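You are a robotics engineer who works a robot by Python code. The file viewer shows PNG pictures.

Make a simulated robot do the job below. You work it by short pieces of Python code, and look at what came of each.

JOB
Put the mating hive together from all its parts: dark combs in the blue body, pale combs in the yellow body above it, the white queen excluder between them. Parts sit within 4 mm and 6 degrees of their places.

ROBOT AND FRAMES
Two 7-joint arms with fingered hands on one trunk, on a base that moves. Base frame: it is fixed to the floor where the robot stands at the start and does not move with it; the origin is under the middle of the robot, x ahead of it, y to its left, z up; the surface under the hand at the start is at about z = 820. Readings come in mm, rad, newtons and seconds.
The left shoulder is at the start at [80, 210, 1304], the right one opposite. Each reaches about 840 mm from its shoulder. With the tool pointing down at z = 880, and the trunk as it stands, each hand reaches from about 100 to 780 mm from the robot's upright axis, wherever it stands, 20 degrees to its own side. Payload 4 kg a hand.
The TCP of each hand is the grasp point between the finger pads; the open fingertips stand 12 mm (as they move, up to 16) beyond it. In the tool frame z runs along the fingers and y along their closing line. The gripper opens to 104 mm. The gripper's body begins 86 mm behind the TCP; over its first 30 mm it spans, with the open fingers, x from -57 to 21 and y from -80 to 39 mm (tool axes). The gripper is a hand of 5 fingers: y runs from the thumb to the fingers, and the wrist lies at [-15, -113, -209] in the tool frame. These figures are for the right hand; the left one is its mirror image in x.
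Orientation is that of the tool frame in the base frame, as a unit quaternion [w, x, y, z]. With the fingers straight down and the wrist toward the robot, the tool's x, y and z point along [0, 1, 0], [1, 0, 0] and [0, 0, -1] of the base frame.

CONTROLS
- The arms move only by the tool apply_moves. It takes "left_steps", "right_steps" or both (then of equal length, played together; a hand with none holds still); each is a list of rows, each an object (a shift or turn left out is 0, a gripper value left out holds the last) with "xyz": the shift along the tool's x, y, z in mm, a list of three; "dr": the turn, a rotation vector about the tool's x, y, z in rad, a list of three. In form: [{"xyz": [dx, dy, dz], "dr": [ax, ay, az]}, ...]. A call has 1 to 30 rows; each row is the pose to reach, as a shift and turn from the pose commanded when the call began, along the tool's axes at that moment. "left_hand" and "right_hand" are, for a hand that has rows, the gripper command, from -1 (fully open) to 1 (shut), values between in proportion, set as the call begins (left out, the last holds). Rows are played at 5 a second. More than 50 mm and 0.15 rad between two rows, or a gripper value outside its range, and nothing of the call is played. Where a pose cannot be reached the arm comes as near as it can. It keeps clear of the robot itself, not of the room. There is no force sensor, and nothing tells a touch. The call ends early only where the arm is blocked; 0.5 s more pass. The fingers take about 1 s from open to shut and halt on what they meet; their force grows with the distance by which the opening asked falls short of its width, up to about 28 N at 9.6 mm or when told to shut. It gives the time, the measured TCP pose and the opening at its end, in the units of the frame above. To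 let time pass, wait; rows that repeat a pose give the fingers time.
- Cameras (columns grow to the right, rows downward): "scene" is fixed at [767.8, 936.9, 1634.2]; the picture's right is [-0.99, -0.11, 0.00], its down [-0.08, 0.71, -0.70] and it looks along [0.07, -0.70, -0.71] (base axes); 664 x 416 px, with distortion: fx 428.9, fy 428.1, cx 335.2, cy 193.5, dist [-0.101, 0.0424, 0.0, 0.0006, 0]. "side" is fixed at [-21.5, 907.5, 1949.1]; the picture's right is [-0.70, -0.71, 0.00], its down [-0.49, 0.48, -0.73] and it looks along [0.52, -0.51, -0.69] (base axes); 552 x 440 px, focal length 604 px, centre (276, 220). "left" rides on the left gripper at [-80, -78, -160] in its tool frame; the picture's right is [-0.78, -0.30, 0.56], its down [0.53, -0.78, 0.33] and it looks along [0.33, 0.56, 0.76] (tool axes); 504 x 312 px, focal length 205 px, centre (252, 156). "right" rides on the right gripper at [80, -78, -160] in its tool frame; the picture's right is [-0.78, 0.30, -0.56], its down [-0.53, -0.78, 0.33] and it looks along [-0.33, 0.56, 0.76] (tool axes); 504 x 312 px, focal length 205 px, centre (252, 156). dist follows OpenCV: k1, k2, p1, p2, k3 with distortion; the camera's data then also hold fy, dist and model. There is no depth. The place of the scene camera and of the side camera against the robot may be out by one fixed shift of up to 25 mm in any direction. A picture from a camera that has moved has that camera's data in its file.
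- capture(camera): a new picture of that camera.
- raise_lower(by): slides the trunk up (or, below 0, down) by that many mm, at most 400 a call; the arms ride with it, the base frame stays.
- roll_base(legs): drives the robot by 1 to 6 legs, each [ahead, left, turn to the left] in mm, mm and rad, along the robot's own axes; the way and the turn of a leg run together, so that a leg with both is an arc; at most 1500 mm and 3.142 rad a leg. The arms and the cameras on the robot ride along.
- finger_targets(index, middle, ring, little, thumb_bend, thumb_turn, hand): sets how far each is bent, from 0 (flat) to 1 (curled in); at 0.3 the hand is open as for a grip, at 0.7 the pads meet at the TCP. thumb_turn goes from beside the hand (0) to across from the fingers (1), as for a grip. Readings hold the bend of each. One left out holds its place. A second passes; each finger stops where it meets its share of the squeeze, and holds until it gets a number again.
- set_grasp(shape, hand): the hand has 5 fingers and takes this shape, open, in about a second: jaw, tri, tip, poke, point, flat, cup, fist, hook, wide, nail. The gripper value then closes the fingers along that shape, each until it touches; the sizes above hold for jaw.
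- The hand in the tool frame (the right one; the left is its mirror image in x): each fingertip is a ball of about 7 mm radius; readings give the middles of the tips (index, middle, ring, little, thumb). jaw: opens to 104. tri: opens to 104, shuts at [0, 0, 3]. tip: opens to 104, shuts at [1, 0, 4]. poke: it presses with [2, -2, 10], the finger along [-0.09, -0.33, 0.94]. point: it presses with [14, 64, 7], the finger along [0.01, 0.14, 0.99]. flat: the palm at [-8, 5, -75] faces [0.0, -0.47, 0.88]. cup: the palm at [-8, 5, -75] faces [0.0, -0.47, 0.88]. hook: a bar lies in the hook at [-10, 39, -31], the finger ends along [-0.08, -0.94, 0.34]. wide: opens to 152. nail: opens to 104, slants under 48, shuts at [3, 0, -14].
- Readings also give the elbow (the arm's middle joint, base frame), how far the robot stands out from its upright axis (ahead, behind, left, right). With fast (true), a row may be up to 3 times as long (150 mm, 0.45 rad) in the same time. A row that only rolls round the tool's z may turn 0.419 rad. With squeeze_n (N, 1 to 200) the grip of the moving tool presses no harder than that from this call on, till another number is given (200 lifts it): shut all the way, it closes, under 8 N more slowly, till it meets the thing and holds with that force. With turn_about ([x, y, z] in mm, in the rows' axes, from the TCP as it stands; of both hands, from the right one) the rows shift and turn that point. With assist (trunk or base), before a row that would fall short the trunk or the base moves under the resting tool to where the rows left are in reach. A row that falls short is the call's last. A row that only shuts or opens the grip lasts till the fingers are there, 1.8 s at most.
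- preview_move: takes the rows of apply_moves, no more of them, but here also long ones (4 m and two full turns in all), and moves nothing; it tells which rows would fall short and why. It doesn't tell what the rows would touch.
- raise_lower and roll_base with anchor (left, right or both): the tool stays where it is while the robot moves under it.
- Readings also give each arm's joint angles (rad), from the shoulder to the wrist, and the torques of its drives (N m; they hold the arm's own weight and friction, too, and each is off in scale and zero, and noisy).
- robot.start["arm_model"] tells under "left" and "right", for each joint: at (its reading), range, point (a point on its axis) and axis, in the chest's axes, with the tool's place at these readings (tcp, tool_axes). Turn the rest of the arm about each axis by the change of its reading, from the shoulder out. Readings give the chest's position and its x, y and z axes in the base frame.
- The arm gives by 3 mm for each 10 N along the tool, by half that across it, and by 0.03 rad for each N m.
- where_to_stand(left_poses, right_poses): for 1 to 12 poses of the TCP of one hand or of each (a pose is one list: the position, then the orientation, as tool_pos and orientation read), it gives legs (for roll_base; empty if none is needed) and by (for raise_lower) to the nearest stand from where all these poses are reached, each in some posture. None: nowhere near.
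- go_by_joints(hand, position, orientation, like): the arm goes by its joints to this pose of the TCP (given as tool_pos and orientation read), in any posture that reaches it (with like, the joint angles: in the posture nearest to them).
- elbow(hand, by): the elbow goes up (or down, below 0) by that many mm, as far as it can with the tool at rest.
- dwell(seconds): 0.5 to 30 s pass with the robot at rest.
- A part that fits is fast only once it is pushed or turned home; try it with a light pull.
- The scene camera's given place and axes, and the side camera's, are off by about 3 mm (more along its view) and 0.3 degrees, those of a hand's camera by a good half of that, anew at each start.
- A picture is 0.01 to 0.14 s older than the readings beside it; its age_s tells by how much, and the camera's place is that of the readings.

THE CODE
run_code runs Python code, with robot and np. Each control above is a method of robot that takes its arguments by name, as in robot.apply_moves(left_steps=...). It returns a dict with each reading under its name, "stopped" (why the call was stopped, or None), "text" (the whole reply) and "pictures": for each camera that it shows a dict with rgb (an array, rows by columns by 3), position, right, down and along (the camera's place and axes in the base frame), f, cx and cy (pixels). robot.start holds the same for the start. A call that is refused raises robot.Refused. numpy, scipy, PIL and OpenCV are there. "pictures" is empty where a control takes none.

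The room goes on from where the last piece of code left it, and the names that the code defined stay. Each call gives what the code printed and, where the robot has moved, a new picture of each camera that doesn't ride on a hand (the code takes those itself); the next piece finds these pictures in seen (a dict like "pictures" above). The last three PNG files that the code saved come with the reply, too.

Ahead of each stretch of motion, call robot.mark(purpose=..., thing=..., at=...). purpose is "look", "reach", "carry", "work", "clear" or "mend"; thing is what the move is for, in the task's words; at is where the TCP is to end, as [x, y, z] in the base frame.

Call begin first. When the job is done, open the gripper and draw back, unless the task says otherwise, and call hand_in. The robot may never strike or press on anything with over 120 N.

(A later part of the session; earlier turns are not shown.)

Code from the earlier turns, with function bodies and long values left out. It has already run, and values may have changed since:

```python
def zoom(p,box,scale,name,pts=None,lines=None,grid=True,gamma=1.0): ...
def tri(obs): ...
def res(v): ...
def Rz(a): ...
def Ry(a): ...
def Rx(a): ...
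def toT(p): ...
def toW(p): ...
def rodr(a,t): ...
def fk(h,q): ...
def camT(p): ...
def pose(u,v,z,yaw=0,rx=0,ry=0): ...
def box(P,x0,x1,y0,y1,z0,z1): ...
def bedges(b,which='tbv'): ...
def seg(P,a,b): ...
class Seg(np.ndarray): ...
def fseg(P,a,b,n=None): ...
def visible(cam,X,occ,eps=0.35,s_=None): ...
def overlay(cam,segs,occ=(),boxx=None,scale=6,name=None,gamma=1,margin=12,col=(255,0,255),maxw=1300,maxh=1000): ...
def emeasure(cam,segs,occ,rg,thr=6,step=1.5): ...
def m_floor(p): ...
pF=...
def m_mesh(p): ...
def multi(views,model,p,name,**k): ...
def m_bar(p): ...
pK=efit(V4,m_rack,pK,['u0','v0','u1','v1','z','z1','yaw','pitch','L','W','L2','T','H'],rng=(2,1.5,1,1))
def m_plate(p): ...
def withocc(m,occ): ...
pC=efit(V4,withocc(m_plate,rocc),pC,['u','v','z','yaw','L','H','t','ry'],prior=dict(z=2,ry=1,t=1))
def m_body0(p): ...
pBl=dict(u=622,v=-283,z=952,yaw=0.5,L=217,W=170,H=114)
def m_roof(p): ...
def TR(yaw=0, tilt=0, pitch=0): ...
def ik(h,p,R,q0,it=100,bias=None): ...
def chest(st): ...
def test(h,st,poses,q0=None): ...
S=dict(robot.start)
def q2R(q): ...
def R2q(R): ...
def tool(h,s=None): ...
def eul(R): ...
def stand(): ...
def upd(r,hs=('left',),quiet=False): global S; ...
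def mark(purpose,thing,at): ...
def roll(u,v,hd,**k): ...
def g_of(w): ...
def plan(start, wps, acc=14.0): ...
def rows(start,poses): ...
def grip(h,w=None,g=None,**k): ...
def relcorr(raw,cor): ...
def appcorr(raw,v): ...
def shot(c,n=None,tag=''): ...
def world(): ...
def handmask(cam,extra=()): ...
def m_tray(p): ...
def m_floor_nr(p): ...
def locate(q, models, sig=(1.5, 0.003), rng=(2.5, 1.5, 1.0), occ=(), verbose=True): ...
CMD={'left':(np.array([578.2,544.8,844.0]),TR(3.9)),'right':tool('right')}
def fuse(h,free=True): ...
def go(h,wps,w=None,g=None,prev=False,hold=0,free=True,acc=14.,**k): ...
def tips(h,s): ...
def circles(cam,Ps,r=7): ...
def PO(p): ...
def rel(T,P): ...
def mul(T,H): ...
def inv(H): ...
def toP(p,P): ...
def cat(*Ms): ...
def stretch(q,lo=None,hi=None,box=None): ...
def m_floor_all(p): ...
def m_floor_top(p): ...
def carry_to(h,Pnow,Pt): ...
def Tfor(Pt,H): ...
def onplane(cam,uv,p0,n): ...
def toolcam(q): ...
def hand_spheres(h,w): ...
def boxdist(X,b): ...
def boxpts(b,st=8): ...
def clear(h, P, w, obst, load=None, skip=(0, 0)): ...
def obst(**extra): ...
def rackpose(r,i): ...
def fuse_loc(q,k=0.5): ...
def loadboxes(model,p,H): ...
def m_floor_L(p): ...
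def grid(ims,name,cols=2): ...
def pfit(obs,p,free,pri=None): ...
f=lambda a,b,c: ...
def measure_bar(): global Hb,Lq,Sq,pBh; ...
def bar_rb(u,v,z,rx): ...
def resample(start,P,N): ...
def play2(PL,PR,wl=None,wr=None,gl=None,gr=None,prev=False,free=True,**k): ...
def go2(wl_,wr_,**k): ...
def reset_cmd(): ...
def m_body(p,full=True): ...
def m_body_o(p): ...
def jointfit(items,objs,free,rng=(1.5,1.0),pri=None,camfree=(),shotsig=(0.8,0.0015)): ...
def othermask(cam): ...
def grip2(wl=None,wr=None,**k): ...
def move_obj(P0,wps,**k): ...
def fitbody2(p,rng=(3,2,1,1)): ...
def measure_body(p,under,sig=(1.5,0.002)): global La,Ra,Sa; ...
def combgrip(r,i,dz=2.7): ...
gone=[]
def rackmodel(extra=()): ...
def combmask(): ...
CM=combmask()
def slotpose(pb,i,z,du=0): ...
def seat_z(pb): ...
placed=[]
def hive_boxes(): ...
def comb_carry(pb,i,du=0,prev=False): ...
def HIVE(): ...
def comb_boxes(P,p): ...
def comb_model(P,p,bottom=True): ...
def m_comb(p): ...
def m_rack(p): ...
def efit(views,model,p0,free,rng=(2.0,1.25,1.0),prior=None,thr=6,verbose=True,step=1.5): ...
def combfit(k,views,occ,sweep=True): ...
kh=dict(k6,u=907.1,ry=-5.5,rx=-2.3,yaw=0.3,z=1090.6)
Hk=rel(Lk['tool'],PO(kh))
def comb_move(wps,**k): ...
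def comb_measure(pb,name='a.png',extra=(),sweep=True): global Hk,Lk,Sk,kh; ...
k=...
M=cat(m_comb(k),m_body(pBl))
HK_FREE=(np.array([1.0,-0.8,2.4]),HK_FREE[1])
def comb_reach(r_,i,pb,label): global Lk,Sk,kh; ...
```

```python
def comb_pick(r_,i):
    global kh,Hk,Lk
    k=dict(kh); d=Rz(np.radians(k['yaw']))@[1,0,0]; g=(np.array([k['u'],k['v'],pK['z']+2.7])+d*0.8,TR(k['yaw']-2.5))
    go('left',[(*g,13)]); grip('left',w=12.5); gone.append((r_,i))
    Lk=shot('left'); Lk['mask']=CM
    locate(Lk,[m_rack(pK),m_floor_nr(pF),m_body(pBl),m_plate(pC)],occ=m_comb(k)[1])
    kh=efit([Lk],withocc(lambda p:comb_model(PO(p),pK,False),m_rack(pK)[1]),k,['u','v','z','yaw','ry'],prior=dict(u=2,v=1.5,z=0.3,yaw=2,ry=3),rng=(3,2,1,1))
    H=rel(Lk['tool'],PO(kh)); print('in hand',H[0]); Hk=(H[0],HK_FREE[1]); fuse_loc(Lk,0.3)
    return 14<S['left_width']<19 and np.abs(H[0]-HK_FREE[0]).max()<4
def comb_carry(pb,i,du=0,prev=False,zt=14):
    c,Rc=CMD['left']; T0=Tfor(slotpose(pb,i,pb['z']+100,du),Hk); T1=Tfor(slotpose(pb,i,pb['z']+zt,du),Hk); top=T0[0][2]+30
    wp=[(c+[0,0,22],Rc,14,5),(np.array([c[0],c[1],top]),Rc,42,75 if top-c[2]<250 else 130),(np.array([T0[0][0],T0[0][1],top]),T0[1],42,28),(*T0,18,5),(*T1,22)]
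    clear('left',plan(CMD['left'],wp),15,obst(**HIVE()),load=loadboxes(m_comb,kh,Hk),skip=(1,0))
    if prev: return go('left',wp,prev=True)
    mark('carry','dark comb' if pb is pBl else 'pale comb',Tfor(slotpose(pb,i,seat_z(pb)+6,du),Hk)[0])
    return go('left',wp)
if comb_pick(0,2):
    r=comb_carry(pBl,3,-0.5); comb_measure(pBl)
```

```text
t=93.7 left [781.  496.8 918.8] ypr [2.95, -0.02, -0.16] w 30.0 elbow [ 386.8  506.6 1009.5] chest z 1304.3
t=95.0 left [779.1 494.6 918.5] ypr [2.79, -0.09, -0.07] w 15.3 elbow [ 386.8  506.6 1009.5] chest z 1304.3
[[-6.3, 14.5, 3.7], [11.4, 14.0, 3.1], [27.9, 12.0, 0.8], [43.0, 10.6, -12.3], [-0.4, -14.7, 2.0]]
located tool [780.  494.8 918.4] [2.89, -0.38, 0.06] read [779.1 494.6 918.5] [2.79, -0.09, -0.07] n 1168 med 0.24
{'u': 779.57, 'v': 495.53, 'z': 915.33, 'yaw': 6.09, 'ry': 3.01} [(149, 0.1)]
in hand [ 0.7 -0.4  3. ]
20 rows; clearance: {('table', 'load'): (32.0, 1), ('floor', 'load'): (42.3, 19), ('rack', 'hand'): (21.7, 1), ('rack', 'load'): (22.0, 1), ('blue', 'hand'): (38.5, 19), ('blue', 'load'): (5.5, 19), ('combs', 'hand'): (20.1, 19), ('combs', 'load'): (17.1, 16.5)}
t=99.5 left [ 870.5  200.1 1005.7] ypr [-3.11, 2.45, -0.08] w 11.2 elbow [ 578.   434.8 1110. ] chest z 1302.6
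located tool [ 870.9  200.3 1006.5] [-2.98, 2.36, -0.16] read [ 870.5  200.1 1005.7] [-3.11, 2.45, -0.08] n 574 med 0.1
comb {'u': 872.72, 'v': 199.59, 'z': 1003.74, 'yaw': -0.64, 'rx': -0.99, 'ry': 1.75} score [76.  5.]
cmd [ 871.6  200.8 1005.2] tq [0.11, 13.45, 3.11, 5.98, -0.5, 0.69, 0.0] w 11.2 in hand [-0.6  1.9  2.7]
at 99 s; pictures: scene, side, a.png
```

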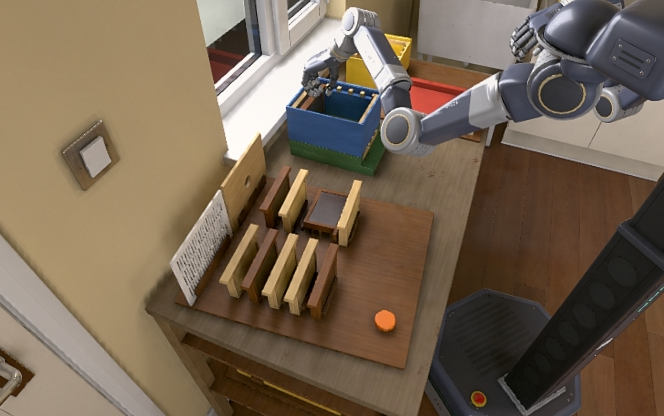

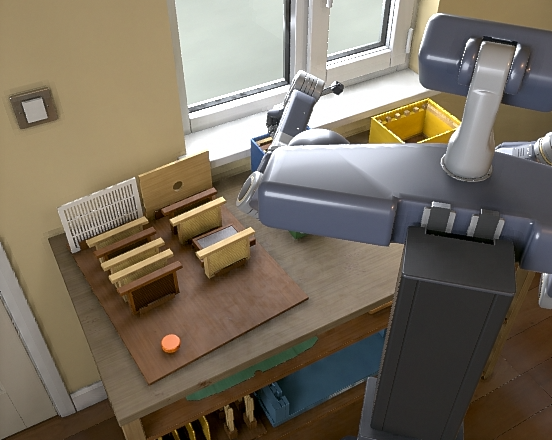

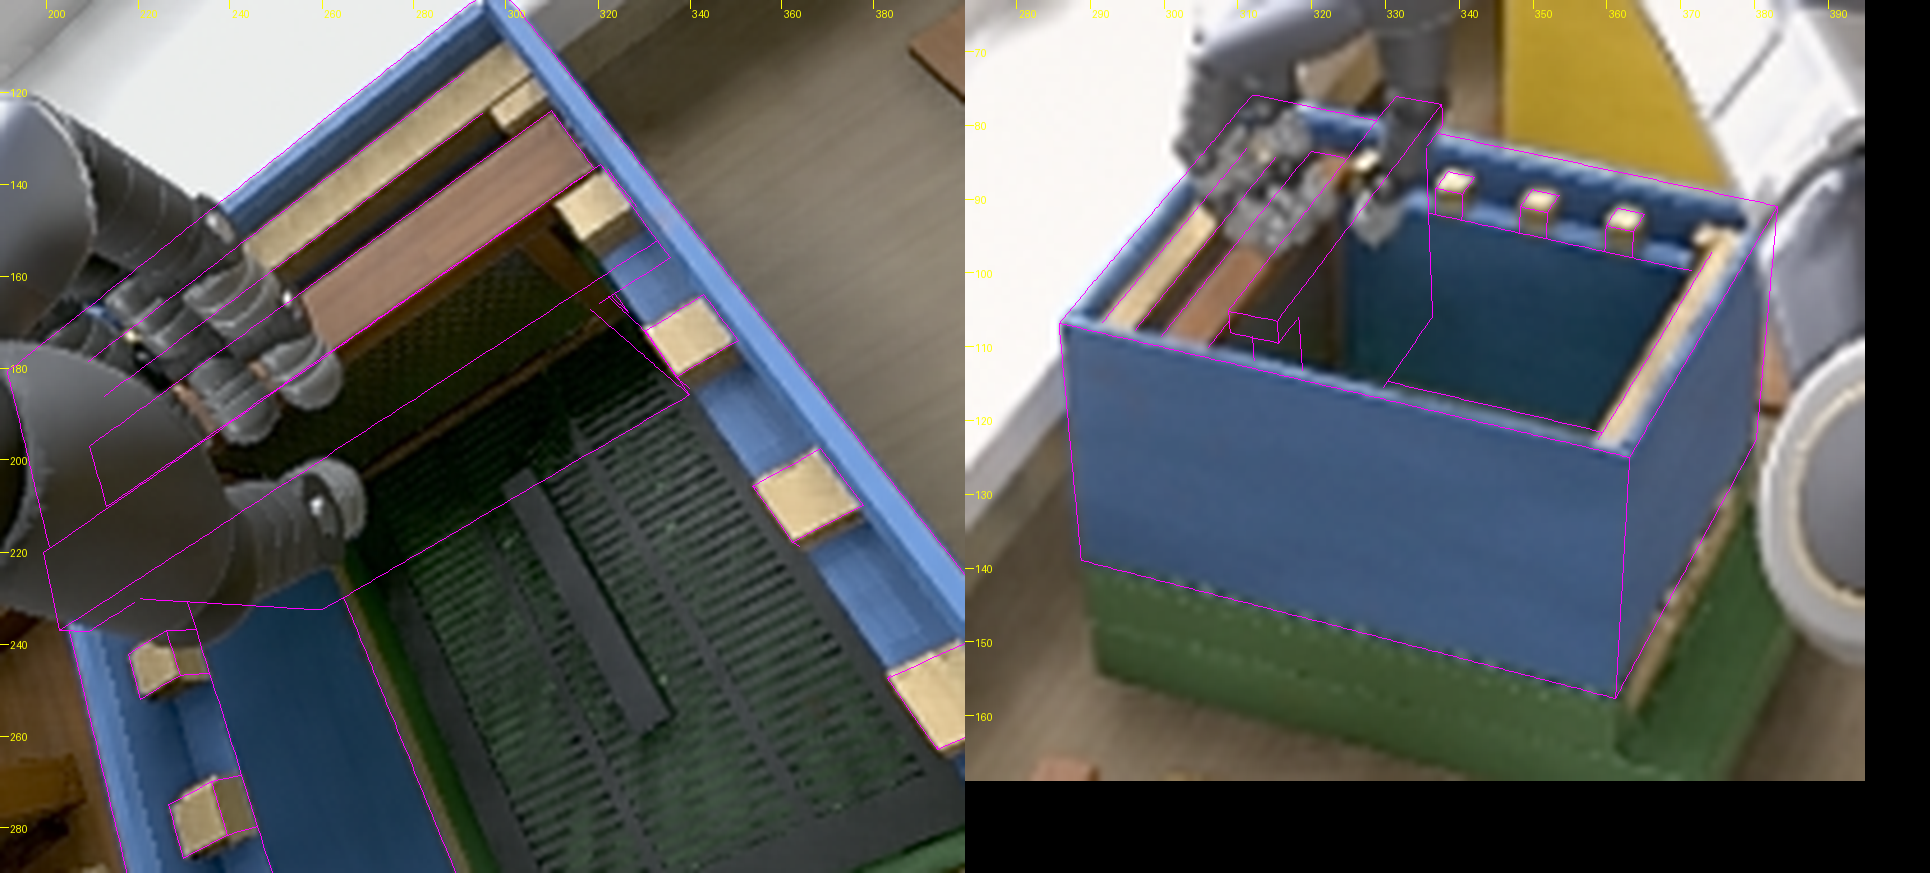

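```python
import inspect
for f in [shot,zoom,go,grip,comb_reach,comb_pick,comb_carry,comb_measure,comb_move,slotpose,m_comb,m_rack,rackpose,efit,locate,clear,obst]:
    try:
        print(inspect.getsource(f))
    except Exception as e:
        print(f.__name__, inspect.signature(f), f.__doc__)
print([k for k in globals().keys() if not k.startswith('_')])
```

```text
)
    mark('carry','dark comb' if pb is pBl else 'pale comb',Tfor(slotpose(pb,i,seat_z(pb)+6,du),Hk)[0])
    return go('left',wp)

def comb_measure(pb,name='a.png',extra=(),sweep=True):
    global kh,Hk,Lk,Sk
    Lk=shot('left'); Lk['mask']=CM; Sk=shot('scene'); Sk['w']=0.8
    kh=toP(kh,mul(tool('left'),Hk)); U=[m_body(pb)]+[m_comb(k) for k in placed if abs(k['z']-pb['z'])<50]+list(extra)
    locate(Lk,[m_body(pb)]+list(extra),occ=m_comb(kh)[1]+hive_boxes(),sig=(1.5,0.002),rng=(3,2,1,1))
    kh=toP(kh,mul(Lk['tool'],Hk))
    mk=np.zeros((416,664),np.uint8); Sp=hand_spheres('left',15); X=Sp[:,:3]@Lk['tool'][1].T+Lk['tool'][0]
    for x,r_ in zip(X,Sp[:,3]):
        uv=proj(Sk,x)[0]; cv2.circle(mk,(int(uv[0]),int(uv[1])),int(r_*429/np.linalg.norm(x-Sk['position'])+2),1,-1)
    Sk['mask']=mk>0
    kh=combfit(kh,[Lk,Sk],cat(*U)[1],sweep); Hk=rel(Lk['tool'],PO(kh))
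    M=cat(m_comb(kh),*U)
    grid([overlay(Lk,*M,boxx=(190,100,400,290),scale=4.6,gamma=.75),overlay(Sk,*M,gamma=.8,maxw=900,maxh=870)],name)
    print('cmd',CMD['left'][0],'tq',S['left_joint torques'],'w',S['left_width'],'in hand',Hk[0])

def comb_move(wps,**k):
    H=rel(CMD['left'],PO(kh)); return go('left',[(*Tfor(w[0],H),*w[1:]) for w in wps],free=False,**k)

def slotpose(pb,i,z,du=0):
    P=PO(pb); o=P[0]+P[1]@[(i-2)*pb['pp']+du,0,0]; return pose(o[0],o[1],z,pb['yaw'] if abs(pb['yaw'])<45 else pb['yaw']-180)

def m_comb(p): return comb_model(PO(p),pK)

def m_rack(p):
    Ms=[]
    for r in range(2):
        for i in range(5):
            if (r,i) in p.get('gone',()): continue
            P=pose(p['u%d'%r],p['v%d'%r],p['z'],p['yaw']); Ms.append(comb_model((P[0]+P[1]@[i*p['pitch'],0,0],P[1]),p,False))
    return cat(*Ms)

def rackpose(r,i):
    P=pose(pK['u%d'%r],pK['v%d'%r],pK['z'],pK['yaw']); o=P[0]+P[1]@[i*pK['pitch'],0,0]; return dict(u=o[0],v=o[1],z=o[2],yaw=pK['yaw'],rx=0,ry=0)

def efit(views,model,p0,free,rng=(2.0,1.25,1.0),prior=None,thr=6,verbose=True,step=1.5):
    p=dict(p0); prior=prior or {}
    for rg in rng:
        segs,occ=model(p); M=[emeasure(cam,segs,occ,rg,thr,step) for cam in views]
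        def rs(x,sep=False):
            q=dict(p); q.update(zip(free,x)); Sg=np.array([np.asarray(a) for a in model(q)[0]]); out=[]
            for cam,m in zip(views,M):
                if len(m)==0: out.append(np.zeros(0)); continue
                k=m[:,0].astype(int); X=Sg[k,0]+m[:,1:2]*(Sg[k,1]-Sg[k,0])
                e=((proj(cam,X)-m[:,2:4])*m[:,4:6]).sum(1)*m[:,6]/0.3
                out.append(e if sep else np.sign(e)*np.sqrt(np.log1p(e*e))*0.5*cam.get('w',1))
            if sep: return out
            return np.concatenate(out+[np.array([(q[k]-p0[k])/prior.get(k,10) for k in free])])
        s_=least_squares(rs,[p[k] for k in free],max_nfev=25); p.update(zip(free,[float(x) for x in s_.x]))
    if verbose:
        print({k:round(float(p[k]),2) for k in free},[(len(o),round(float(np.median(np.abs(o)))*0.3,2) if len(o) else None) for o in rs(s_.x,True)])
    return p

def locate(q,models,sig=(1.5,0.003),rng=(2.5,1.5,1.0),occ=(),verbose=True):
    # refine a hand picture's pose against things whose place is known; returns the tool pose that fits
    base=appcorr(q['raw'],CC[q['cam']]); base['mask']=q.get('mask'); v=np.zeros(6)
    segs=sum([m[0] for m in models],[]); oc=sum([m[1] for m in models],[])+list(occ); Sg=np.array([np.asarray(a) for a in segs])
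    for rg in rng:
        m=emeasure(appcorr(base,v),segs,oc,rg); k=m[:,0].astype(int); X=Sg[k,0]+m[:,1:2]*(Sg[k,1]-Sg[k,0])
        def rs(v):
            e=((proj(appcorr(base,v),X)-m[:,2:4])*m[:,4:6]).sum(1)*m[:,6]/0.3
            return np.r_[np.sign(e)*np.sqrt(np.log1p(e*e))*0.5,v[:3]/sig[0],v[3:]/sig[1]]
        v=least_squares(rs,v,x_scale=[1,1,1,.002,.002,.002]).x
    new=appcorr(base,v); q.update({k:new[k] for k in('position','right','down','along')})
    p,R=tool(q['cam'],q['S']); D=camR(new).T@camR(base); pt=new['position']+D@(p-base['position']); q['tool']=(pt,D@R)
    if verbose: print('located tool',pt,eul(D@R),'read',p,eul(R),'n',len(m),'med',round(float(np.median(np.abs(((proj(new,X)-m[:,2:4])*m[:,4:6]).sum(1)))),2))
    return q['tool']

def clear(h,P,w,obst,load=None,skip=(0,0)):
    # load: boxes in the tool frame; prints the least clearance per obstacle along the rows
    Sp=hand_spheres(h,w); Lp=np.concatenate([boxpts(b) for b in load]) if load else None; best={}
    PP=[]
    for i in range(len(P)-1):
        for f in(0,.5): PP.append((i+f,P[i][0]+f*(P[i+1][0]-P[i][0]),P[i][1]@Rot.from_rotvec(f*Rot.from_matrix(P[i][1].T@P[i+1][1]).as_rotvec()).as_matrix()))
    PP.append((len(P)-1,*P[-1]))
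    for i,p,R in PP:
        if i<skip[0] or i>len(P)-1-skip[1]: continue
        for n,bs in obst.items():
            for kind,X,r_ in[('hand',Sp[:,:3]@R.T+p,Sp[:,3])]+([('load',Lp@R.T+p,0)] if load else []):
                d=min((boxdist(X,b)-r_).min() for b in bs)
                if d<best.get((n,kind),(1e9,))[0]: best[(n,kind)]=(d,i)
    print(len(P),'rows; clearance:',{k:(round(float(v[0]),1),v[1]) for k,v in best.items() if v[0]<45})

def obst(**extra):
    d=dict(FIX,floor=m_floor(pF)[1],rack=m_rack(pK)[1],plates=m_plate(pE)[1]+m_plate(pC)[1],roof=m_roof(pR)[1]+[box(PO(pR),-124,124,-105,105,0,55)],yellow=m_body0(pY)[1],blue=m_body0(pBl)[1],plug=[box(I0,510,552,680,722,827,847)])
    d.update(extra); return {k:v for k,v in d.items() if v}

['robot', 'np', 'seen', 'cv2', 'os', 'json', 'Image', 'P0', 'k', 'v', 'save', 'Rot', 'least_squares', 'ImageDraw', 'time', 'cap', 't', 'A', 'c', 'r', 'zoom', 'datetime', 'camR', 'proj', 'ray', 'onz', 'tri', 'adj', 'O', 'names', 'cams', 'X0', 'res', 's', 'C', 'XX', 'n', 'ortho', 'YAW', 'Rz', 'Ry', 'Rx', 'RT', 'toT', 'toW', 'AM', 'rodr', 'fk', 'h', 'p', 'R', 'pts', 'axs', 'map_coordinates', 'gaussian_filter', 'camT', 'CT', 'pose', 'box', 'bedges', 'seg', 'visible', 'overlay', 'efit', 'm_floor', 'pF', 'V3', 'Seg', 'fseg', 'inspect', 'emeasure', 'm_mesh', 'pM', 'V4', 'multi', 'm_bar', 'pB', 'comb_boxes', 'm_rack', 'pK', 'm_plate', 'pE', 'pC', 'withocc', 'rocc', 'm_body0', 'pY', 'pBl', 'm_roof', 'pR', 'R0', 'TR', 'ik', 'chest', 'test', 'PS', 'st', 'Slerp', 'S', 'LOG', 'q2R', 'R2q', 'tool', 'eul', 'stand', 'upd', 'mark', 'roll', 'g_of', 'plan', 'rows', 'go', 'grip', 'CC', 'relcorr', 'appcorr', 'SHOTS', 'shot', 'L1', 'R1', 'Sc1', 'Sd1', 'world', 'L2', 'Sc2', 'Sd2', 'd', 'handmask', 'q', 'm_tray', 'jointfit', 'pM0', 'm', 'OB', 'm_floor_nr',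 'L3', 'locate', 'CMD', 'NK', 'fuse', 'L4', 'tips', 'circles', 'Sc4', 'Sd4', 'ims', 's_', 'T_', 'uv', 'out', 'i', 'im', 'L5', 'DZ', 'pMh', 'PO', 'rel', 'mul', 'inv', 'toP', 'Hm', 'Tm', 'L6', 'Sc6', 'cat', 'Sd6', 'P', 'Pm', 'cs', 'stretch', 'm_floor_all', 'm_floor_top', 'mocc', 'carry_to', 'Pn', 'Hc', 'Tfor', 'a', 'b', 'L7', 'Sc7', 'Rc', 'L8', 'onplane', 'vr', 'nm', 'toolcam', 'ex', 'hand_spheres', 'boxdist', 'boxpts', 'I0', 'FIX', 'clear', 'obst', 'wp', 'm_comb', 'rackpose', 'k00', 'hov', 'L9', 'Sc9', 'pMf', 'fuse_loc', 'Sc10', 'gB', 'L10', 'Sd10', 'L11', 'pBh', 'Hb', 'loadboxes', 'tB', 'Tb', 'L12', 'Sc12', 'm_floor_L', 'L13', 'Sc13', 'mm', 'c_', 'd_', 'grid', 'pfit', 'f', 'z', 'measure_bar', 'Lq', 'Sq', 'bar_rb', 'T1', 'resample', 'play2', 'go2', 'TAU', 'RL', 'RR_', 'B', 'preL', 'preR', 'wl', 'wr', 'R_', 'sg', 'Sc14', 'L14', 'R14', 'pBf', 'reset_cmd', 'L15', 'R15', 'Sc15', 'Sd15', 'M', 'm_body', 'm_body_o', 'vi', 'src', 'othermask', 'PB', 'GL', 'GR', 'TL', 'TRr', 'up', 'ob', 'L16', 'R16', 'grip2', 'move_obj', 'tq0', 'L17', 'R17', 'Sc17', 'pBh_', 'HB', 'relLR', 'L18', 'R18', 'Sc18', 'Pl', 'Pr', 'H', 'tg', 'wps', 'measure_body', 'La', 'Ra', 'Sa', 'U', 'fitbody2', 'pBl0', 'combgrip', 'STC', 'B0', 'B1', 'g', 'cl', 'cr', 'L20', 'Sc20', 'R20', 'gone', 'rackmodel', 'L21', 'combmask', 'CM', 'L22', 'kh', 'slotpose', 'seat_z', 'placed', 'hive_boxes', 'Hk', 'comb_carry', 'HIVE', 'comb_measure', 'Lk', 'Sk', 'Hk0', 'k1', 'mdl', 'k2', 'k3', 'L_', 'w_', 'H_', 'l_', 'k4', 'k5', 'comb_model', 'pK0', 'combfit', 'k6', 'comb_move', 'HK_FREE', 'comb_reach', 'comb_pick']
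at 99 s; pictures: none, as the robot has not moved
```

```python
Sa=shot('scene'); Sd=shot('side'); La=shot('left'); Ra=shot('right')
zoom(Sa,(270,150,400,270),9,'a.png',gamma=.75); zoom(Sd,(150,170,310,300),7.5,'b.png',gamma=.75)
grid([zoom(La,(0,0,504,312),2,gamma=.8),zoom(Ra,(0,0,504,312),2,gamma=.8)],'c.png',cols=1)
```

```text
Traceback (most recent call last):
  File "code81", line 3, in <module>
    grid([zoom(La,(0,0,504,312),2,gamma=.8),zoom(Ra,(0,0,504,312),2,gamma=.8)],'c.png',cols=1)
          ~~~~^^^^^^^^^^^^^^^^^^^^^^^^^^^^^
TypeError: zoom() missing 1 required positional argument: 'name'
at 99 s; pictures: a.png, b.png
```

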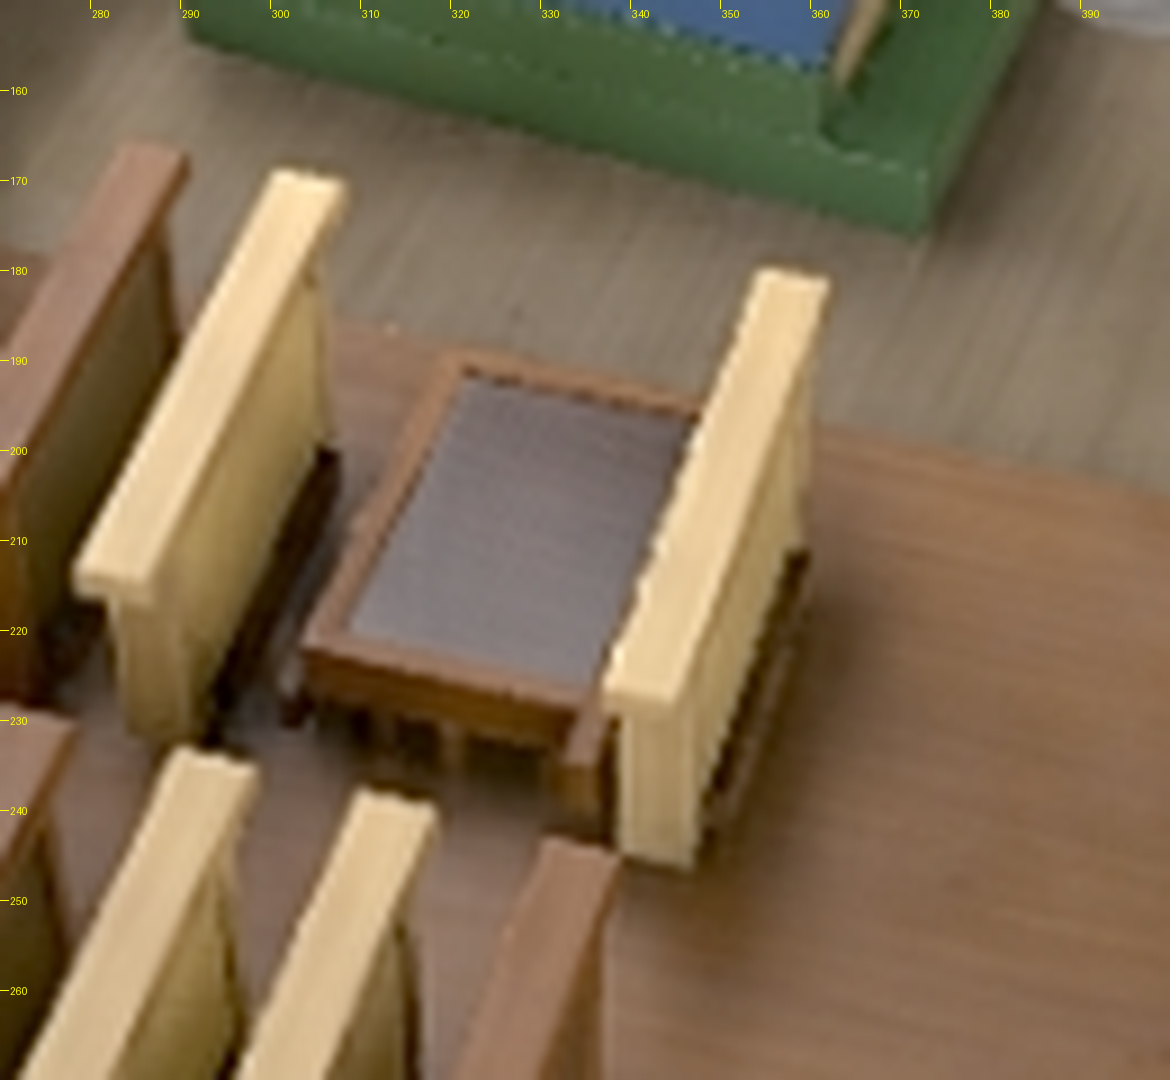

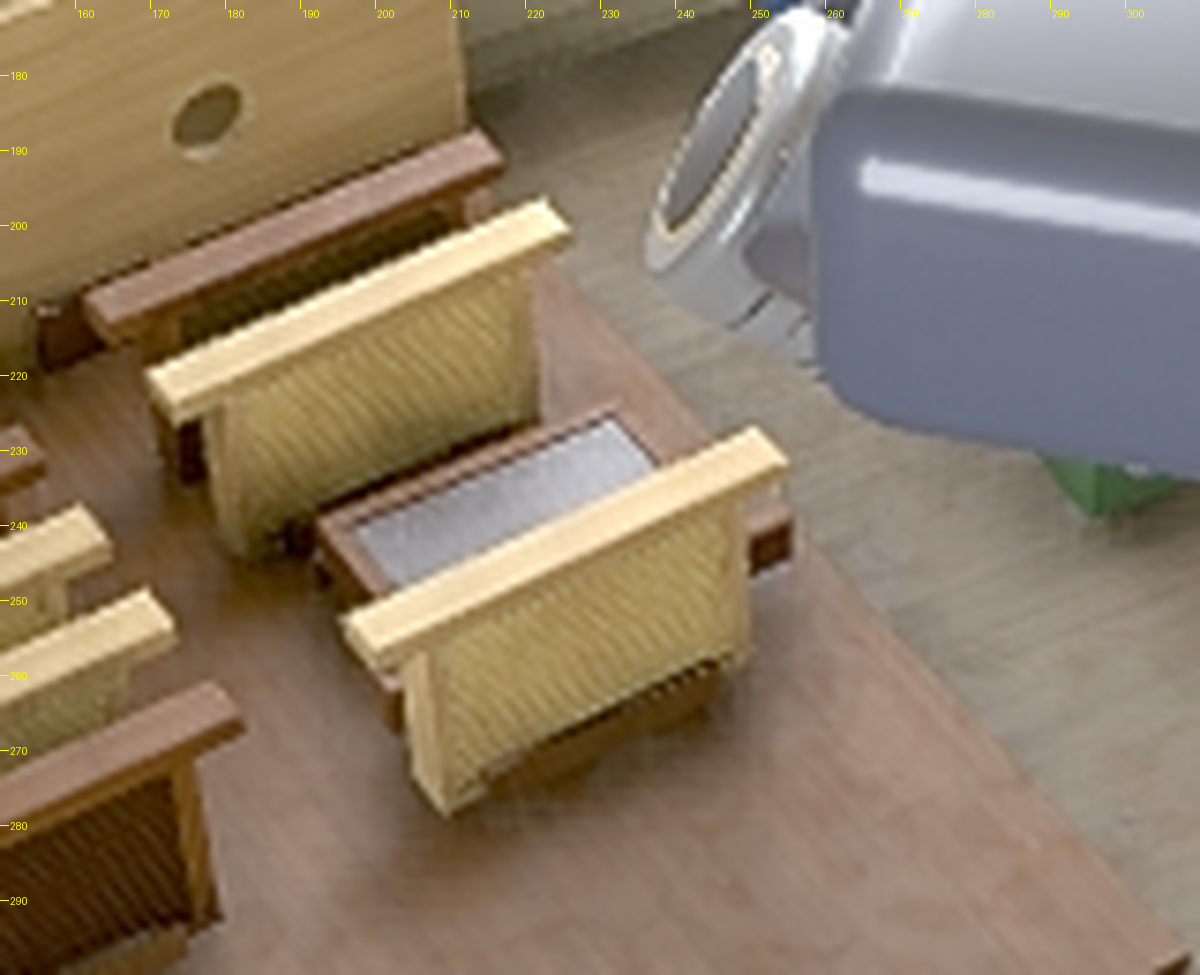

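```python
def Plie(p): return (np.array([p['u'],p['v'],p['z']],float), Rz(np.radians(p['yaw']))@Rx(np.radians(p['rx']))@Ry(np.radians(-90+p['ry'])))
def m_lie(p):
    P=Plie(p); t,b=comb_boxes(P,pK); return bedges(t,'tvb')+bedges(b,'tvb'),[t,b]
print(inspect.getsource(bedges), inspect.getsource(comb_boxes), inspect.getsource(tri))
print(tri([Sa,Sd],[(303.5,221.5),(192,239)]), tri([Sa,Sd],[(320,188.8),(232,223.5)]))
```

```text
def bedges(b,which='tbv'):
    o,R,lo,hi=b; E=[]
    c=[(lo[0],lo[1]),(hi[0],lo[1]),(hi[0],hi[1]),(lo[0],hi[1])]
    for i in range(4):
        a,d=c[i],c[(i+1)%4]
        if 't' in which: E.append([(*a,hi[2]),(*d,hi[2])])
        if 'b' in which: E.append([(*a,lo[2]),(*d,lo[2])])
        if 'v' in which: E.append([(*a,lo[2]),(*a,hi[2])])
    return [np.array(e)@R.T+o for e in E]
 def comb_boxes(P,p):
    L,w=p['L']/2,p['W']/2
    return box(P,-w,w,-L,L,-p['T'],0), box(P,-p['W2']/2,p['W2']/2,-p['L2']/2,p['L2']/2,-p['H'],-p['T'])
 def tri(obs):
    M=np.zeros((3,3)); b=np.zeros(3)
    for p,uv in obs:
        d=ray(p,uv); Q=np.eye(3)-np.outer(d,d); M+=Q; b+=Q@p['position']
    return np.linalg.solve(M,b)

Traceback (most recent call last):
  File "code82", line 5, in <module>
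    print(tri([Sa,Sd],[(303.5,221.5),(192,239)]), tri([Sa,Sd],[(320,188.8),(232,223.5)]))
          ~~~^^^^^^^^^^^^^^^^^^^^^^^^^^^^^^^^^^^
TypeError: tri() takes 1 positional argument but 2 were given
at 99 s; pictures: none, as the robot has not moved
```

```python
a=tri([(Sa,(303.5,221.5)),(Sd,(192,239))]); b=tri([(Sa,(320,188.8)),(Sd,(232,223.5))]); print(a,b,np.linalg.norm(a-b))
mid=(a+b)/2; yaw=np.degrees(np.arctan2(-(a-b)[0],(a-b)[1])); print(yaw)
pL=dict(u=mid[0]-87,v=mid[1]-87*np.sin(np.radians(yaw)),z=mid[2]-9.6,yaw=yaw,rx=0,ry=0)
rocc=m_rack(pK)[1]
pL=efit([Sa,Sd],withocc(m_lie,rocc),pL,['u','v','z','yaw','rx','ry'],rng=(3,2,1.25,1),prior=dict(rx=1.5,ry=3))
M=cat(m_lie(pL),m_rack(pK))
overlay(Sa,*M,boxx=(270,150,400,270),scale=9,name='a.png',gamma=.75); overlay(Sd,*M,boxx=(150,170,310,300),scale=7.5,name='b.png',gamma=.75)
grid([zoom(La,(0,0,504,312),2,None,gamma=.8),zoom(Ra,(0,0,504,312),2,None,gamma=.8)],'c.png',cols=1)
print([ (i,{a:round(float(b),1) for a,b in rackpose(0,i).items()}) for i in range(5)])
```

```text
[784.5 540.3 864.8] [791.4 423.5 861.6] 117.00699150152113
3.3842013832361184
{'u': 702.5, 'v': 473.6, 'z': 849.27, 'yaw': 6.5, 'rx': 3.94, 'ry': -2.29} [(123, 0.16), (55, 0.15)]
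[(0, {'u': 687.9, 'v': 488.0, 'z': 915.4, 'yaw': 5.1, 'rx': 0.0, 'ry': 0.0}), (1, {'u': 733.8, 'v': 492.1, 'z': 915.4, 'yaw': 5.1, 'rx': 0.0, 'ry': 0.0}), (2, {'u': 779.7, 'v': 496.3, 'z': 915.4, 'yaw': 5.1, 'rx': 0.0, 'ry': 0.0}), (3, {'u': 825.6, 'v': 500.4, 'z': 915.4, 'yaw': 5.1, 'rx': 0.0, 'ry': 0.0}), (4, {'u': 871.5, 'v': 504.5, 'z': 915.4, 'yaw': 5.1, 'rx': 0.0, 'ry': 0.0})]
at 99 s; pictures: a.png, b.png, c.png
```

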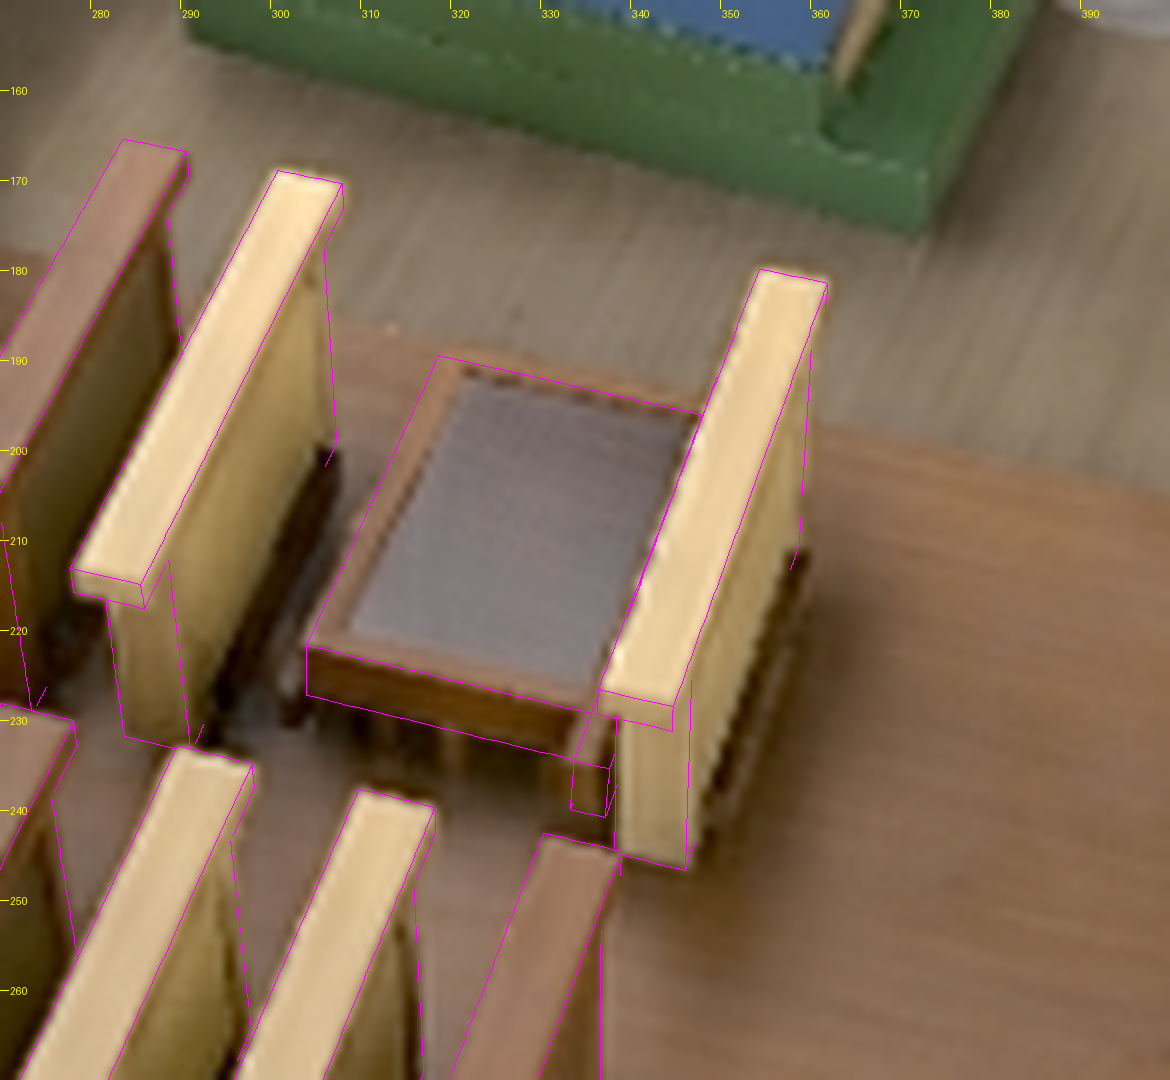

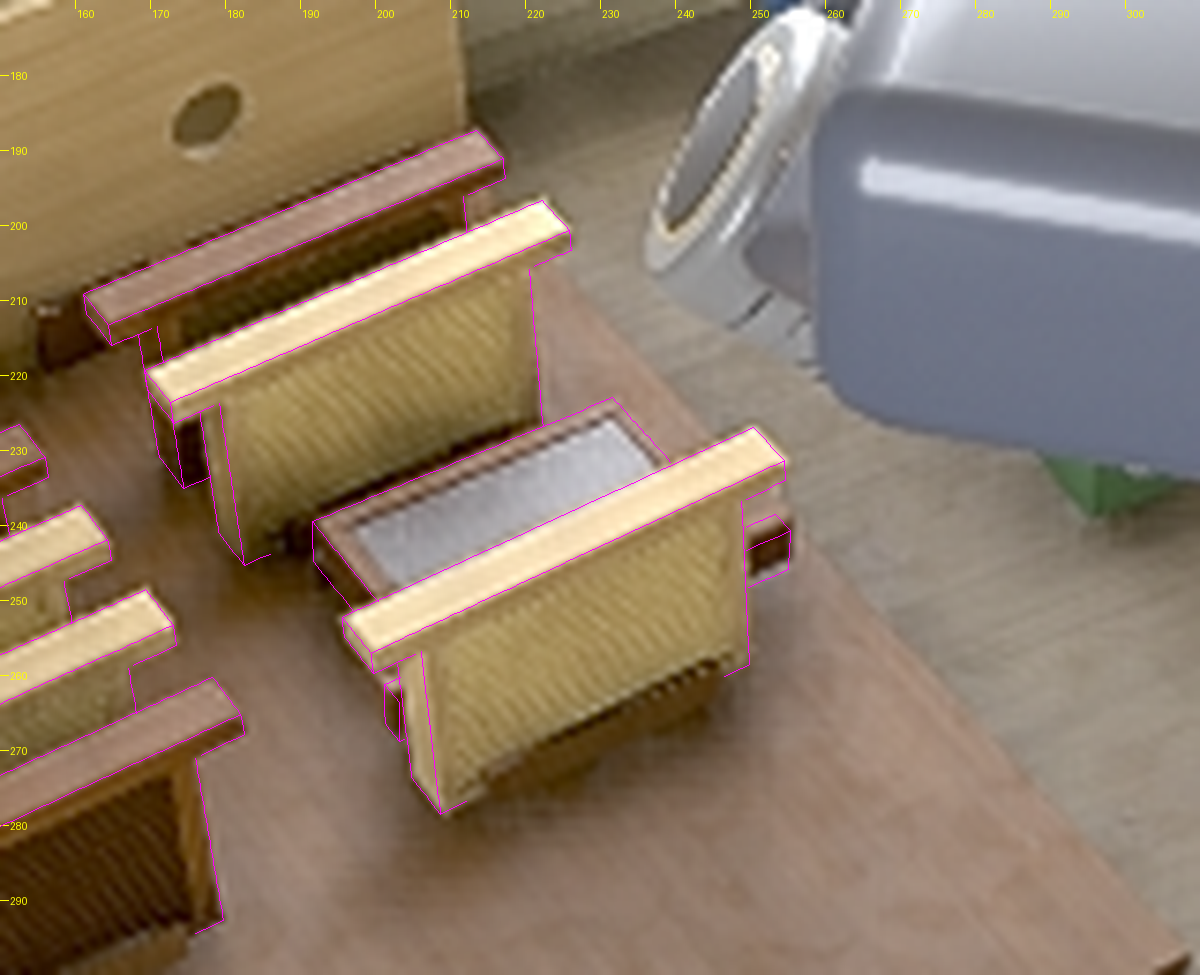

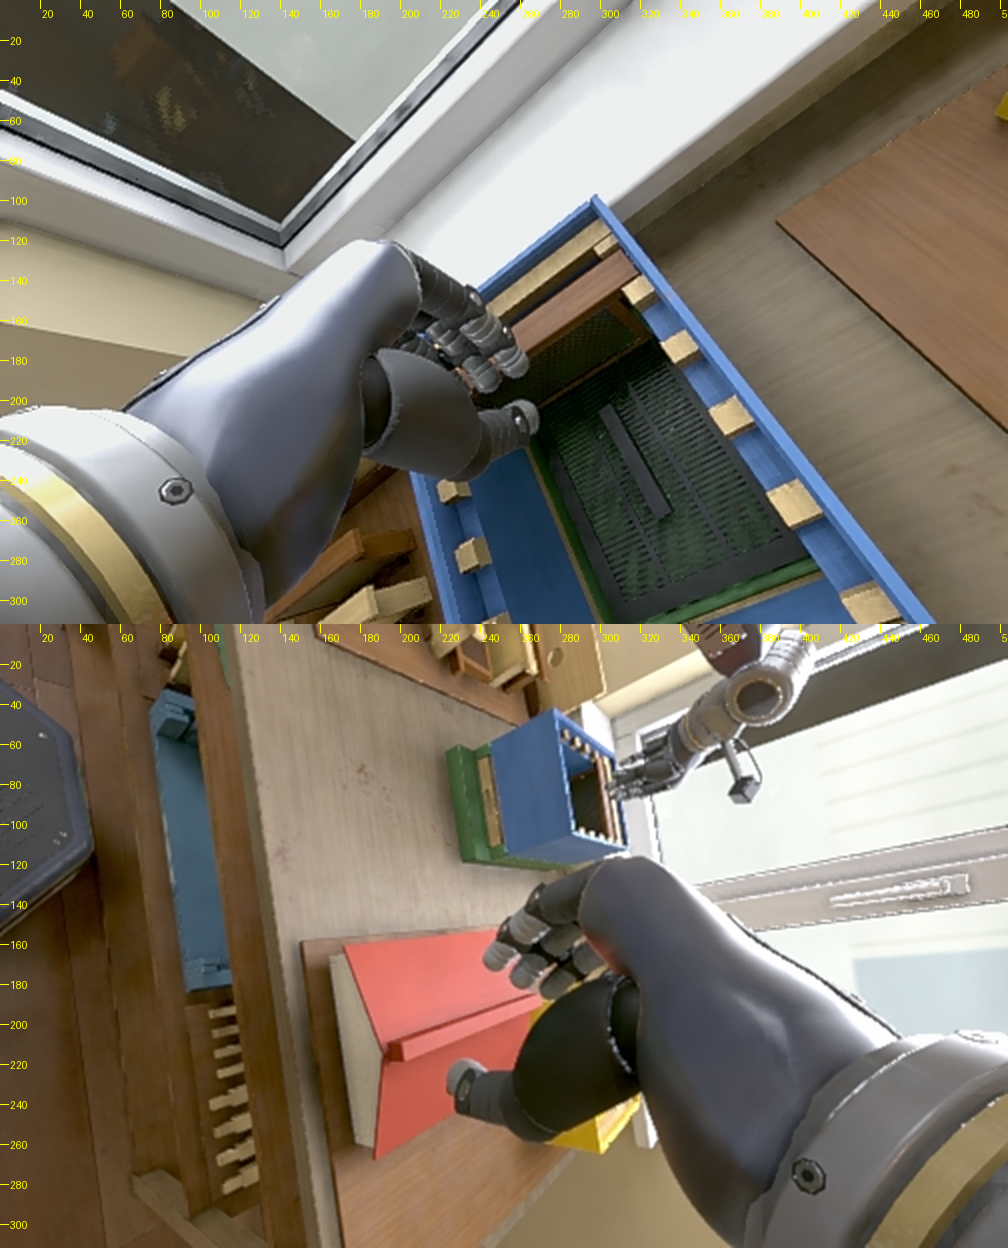

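```python
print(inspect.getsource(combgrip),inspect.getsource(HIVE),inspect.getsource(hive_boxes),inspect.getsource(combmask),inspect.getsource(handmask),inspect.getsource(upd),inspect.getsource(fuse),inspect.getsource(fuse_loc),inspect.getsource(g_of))
g=combgrip(1,0); c,Rc=CMD['left']
wp=[(np.array([c[0],c[1],1050]),Rc,25,35),(np.array([g[0][0],g[0][1],1040]),g[1],42,70),(np.array([g[0][0],g[0][1],pK['z']+45]),g[1],28)]
clear('left',plan(CMD['left'],wp),28,obst(**HIVE()),skip=(1.5,0))
go('left',wp,prev=True);
```

```text
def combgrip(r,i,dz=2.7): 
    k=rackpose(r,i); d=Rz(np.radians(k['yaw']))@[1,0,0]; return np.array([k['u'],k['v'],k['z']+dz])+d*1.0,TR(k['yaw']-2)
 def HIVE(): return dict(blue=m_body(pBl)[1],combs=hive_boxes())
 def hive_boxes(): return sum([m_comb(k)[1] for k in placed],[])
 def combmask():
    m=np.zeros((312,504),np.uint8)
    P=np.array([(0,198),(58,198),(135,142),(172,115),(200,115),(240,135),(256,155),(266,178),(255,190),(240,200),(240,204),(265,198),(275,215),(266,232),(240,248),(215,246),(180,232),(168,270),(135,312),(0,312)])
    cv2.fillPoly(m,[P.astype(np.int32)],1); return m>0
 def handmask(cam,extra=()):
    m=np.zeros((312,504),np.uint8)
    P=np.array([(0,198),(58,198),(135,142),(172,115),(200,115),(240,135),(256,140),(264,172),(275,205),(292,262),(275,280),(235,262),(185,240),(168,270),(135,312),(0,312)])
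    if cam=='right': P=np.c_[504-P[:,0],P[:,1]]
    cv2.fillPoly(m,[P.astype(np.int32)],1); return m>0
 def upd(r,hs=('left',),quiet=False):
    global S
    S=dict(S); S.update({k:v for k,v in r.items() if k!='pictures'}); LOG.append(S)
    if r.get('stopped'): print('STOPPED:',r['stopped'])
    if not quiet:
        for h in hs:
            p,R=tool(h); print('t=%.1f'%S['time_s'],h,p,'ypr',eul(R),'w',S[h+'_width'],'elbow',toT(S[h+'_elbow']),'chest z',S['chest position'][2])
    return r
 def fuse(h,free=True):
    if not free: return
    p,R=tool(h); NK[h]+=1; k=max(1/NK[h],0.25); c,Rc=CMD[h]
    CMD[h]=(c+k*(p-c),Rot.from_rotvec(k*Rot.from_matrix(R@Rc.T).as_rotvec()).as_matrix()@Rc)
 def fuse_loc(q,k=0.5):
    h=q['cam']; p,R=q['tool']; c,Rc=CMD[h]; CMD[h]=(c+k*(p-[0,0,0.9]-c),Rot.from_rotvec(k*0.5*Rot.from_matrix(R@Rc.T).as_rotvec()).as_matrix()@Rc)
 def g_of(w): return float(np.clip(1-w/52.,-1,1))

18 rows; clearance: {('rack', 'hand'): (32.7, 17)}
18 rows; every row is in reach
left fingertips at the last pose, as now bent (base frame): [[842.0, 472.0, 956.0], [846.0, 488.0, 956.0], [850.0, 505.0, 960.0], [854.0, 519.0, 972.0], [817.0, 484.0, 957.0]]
at 99 s; pictures: scene, side
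```

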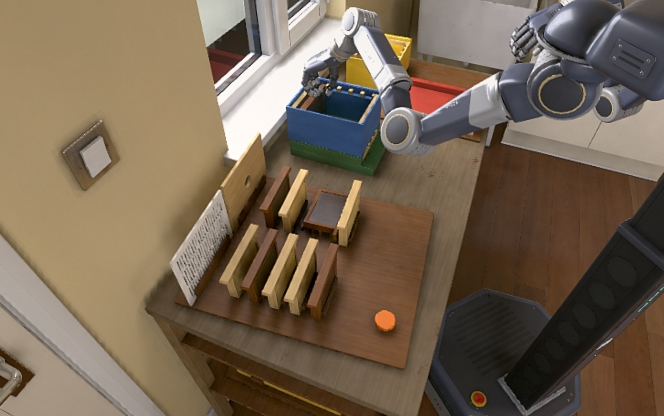

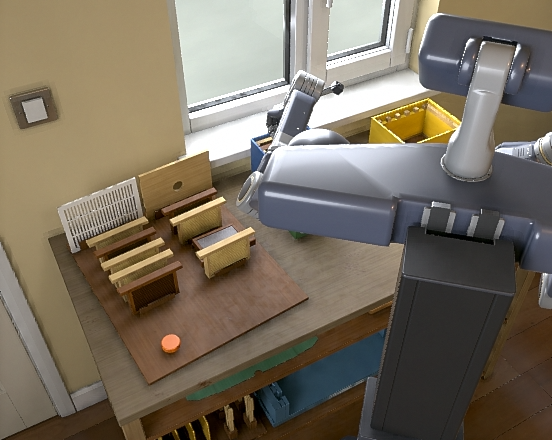

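```python
mark('reach','dark comb',combgrip(1,0,0.5)[0]); r=go('left',wp,w=28)
r=robot.set_grasp(shape='tri',hand='left'); upd(r); print(r['text'])
Lk=shot('left'); Sk=shot('scene'); Sd=shot('side')
grid([zoom(Lk,(0,0,504,312),2,None,gamma=.8),zoom(Sk,(200,130,452,330),3.1,None,gamma=.8)],'a.png',cols=1)
```

```text
t=103.6 left [670.9 685.  961.3] ypr [3.27, 0.09, 0.07] w 26.7 elbow [ 391.8  504.  1010.9] chest z 1302.8
t=104.5 left [670.7 685.7 961.3] ypr [3.27, -0.07, 0.09] w 96.8 elbow [ 391.8  504.  1010.9] chest z 1302.7
time_s: 104.5
left_tool_pos: [831.2, 478.6, 961.3]
left_orientation: [0.0, 0.779, 0.626, 0.001]
left_width: 96.8
left_shape: tri
left_bend: [0.33, 0.31, 0.93, 0.93, 0.34, 0.98]
left_fingertips: [[-9.0, 52.8, 5.2], [8.7, 57.9, 3.9], [25.2, -7.4, -51.3], [36.8, -10.1, -56.1], [-0.4, -59.2, 2.1]]
left_joint angles: [1.599, 0.274, 0.003, 1.803, 0.447, -1.588, -0.681]
left_joint torques: [0.07, 7.52, 0.35, 6.51, 0.39, 0.7, 0.01]
left_elbow: [513.6, 379.2, 1010.9]
right_tool_pos: [352.6, -141.9, 1098.7]
right_orientation: [0.154, 0.483, 0.858, -0.084]
right_width: 44.9
right_shape: jaw
right_bend: [0.53, 0.54, 0.53, 0.53, 0.51, 1.0]
right_fingertips: [[5.9, 28.9, 4.0], [-11.0, 29.3, 2.5], [-28.2, 30.7, 0.4], [-42.3, 31.7, -12.2], [-0.4, -30.6, 1.8]]
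right_joint angles: [0.361, 0.599, -0.267, 1.957, 0.956, -2.004, -1.138]
right_joint torques: [-0.04, 7.97, 0.7, 3.87, 0.49, 0.71, 0.01]
right_elbow: [124.0, -24.1, 1044.6]
trunk travel left (down, up): [-678.0, 162.0]
robot x, y, heading: [238.8, 305.4, -1.019]
stands out: [484.0, 270.0, 663.0, 321.0]
chest position: [240.4, 301.0, 1302.7]
chest axes: [[0.524, -0.8517, -0.0015], [0.8517, 0.524, -0.0006], [0.0013, -0.0009, 1.0]]
at 108 s; pictures: scene, side, a.png
```

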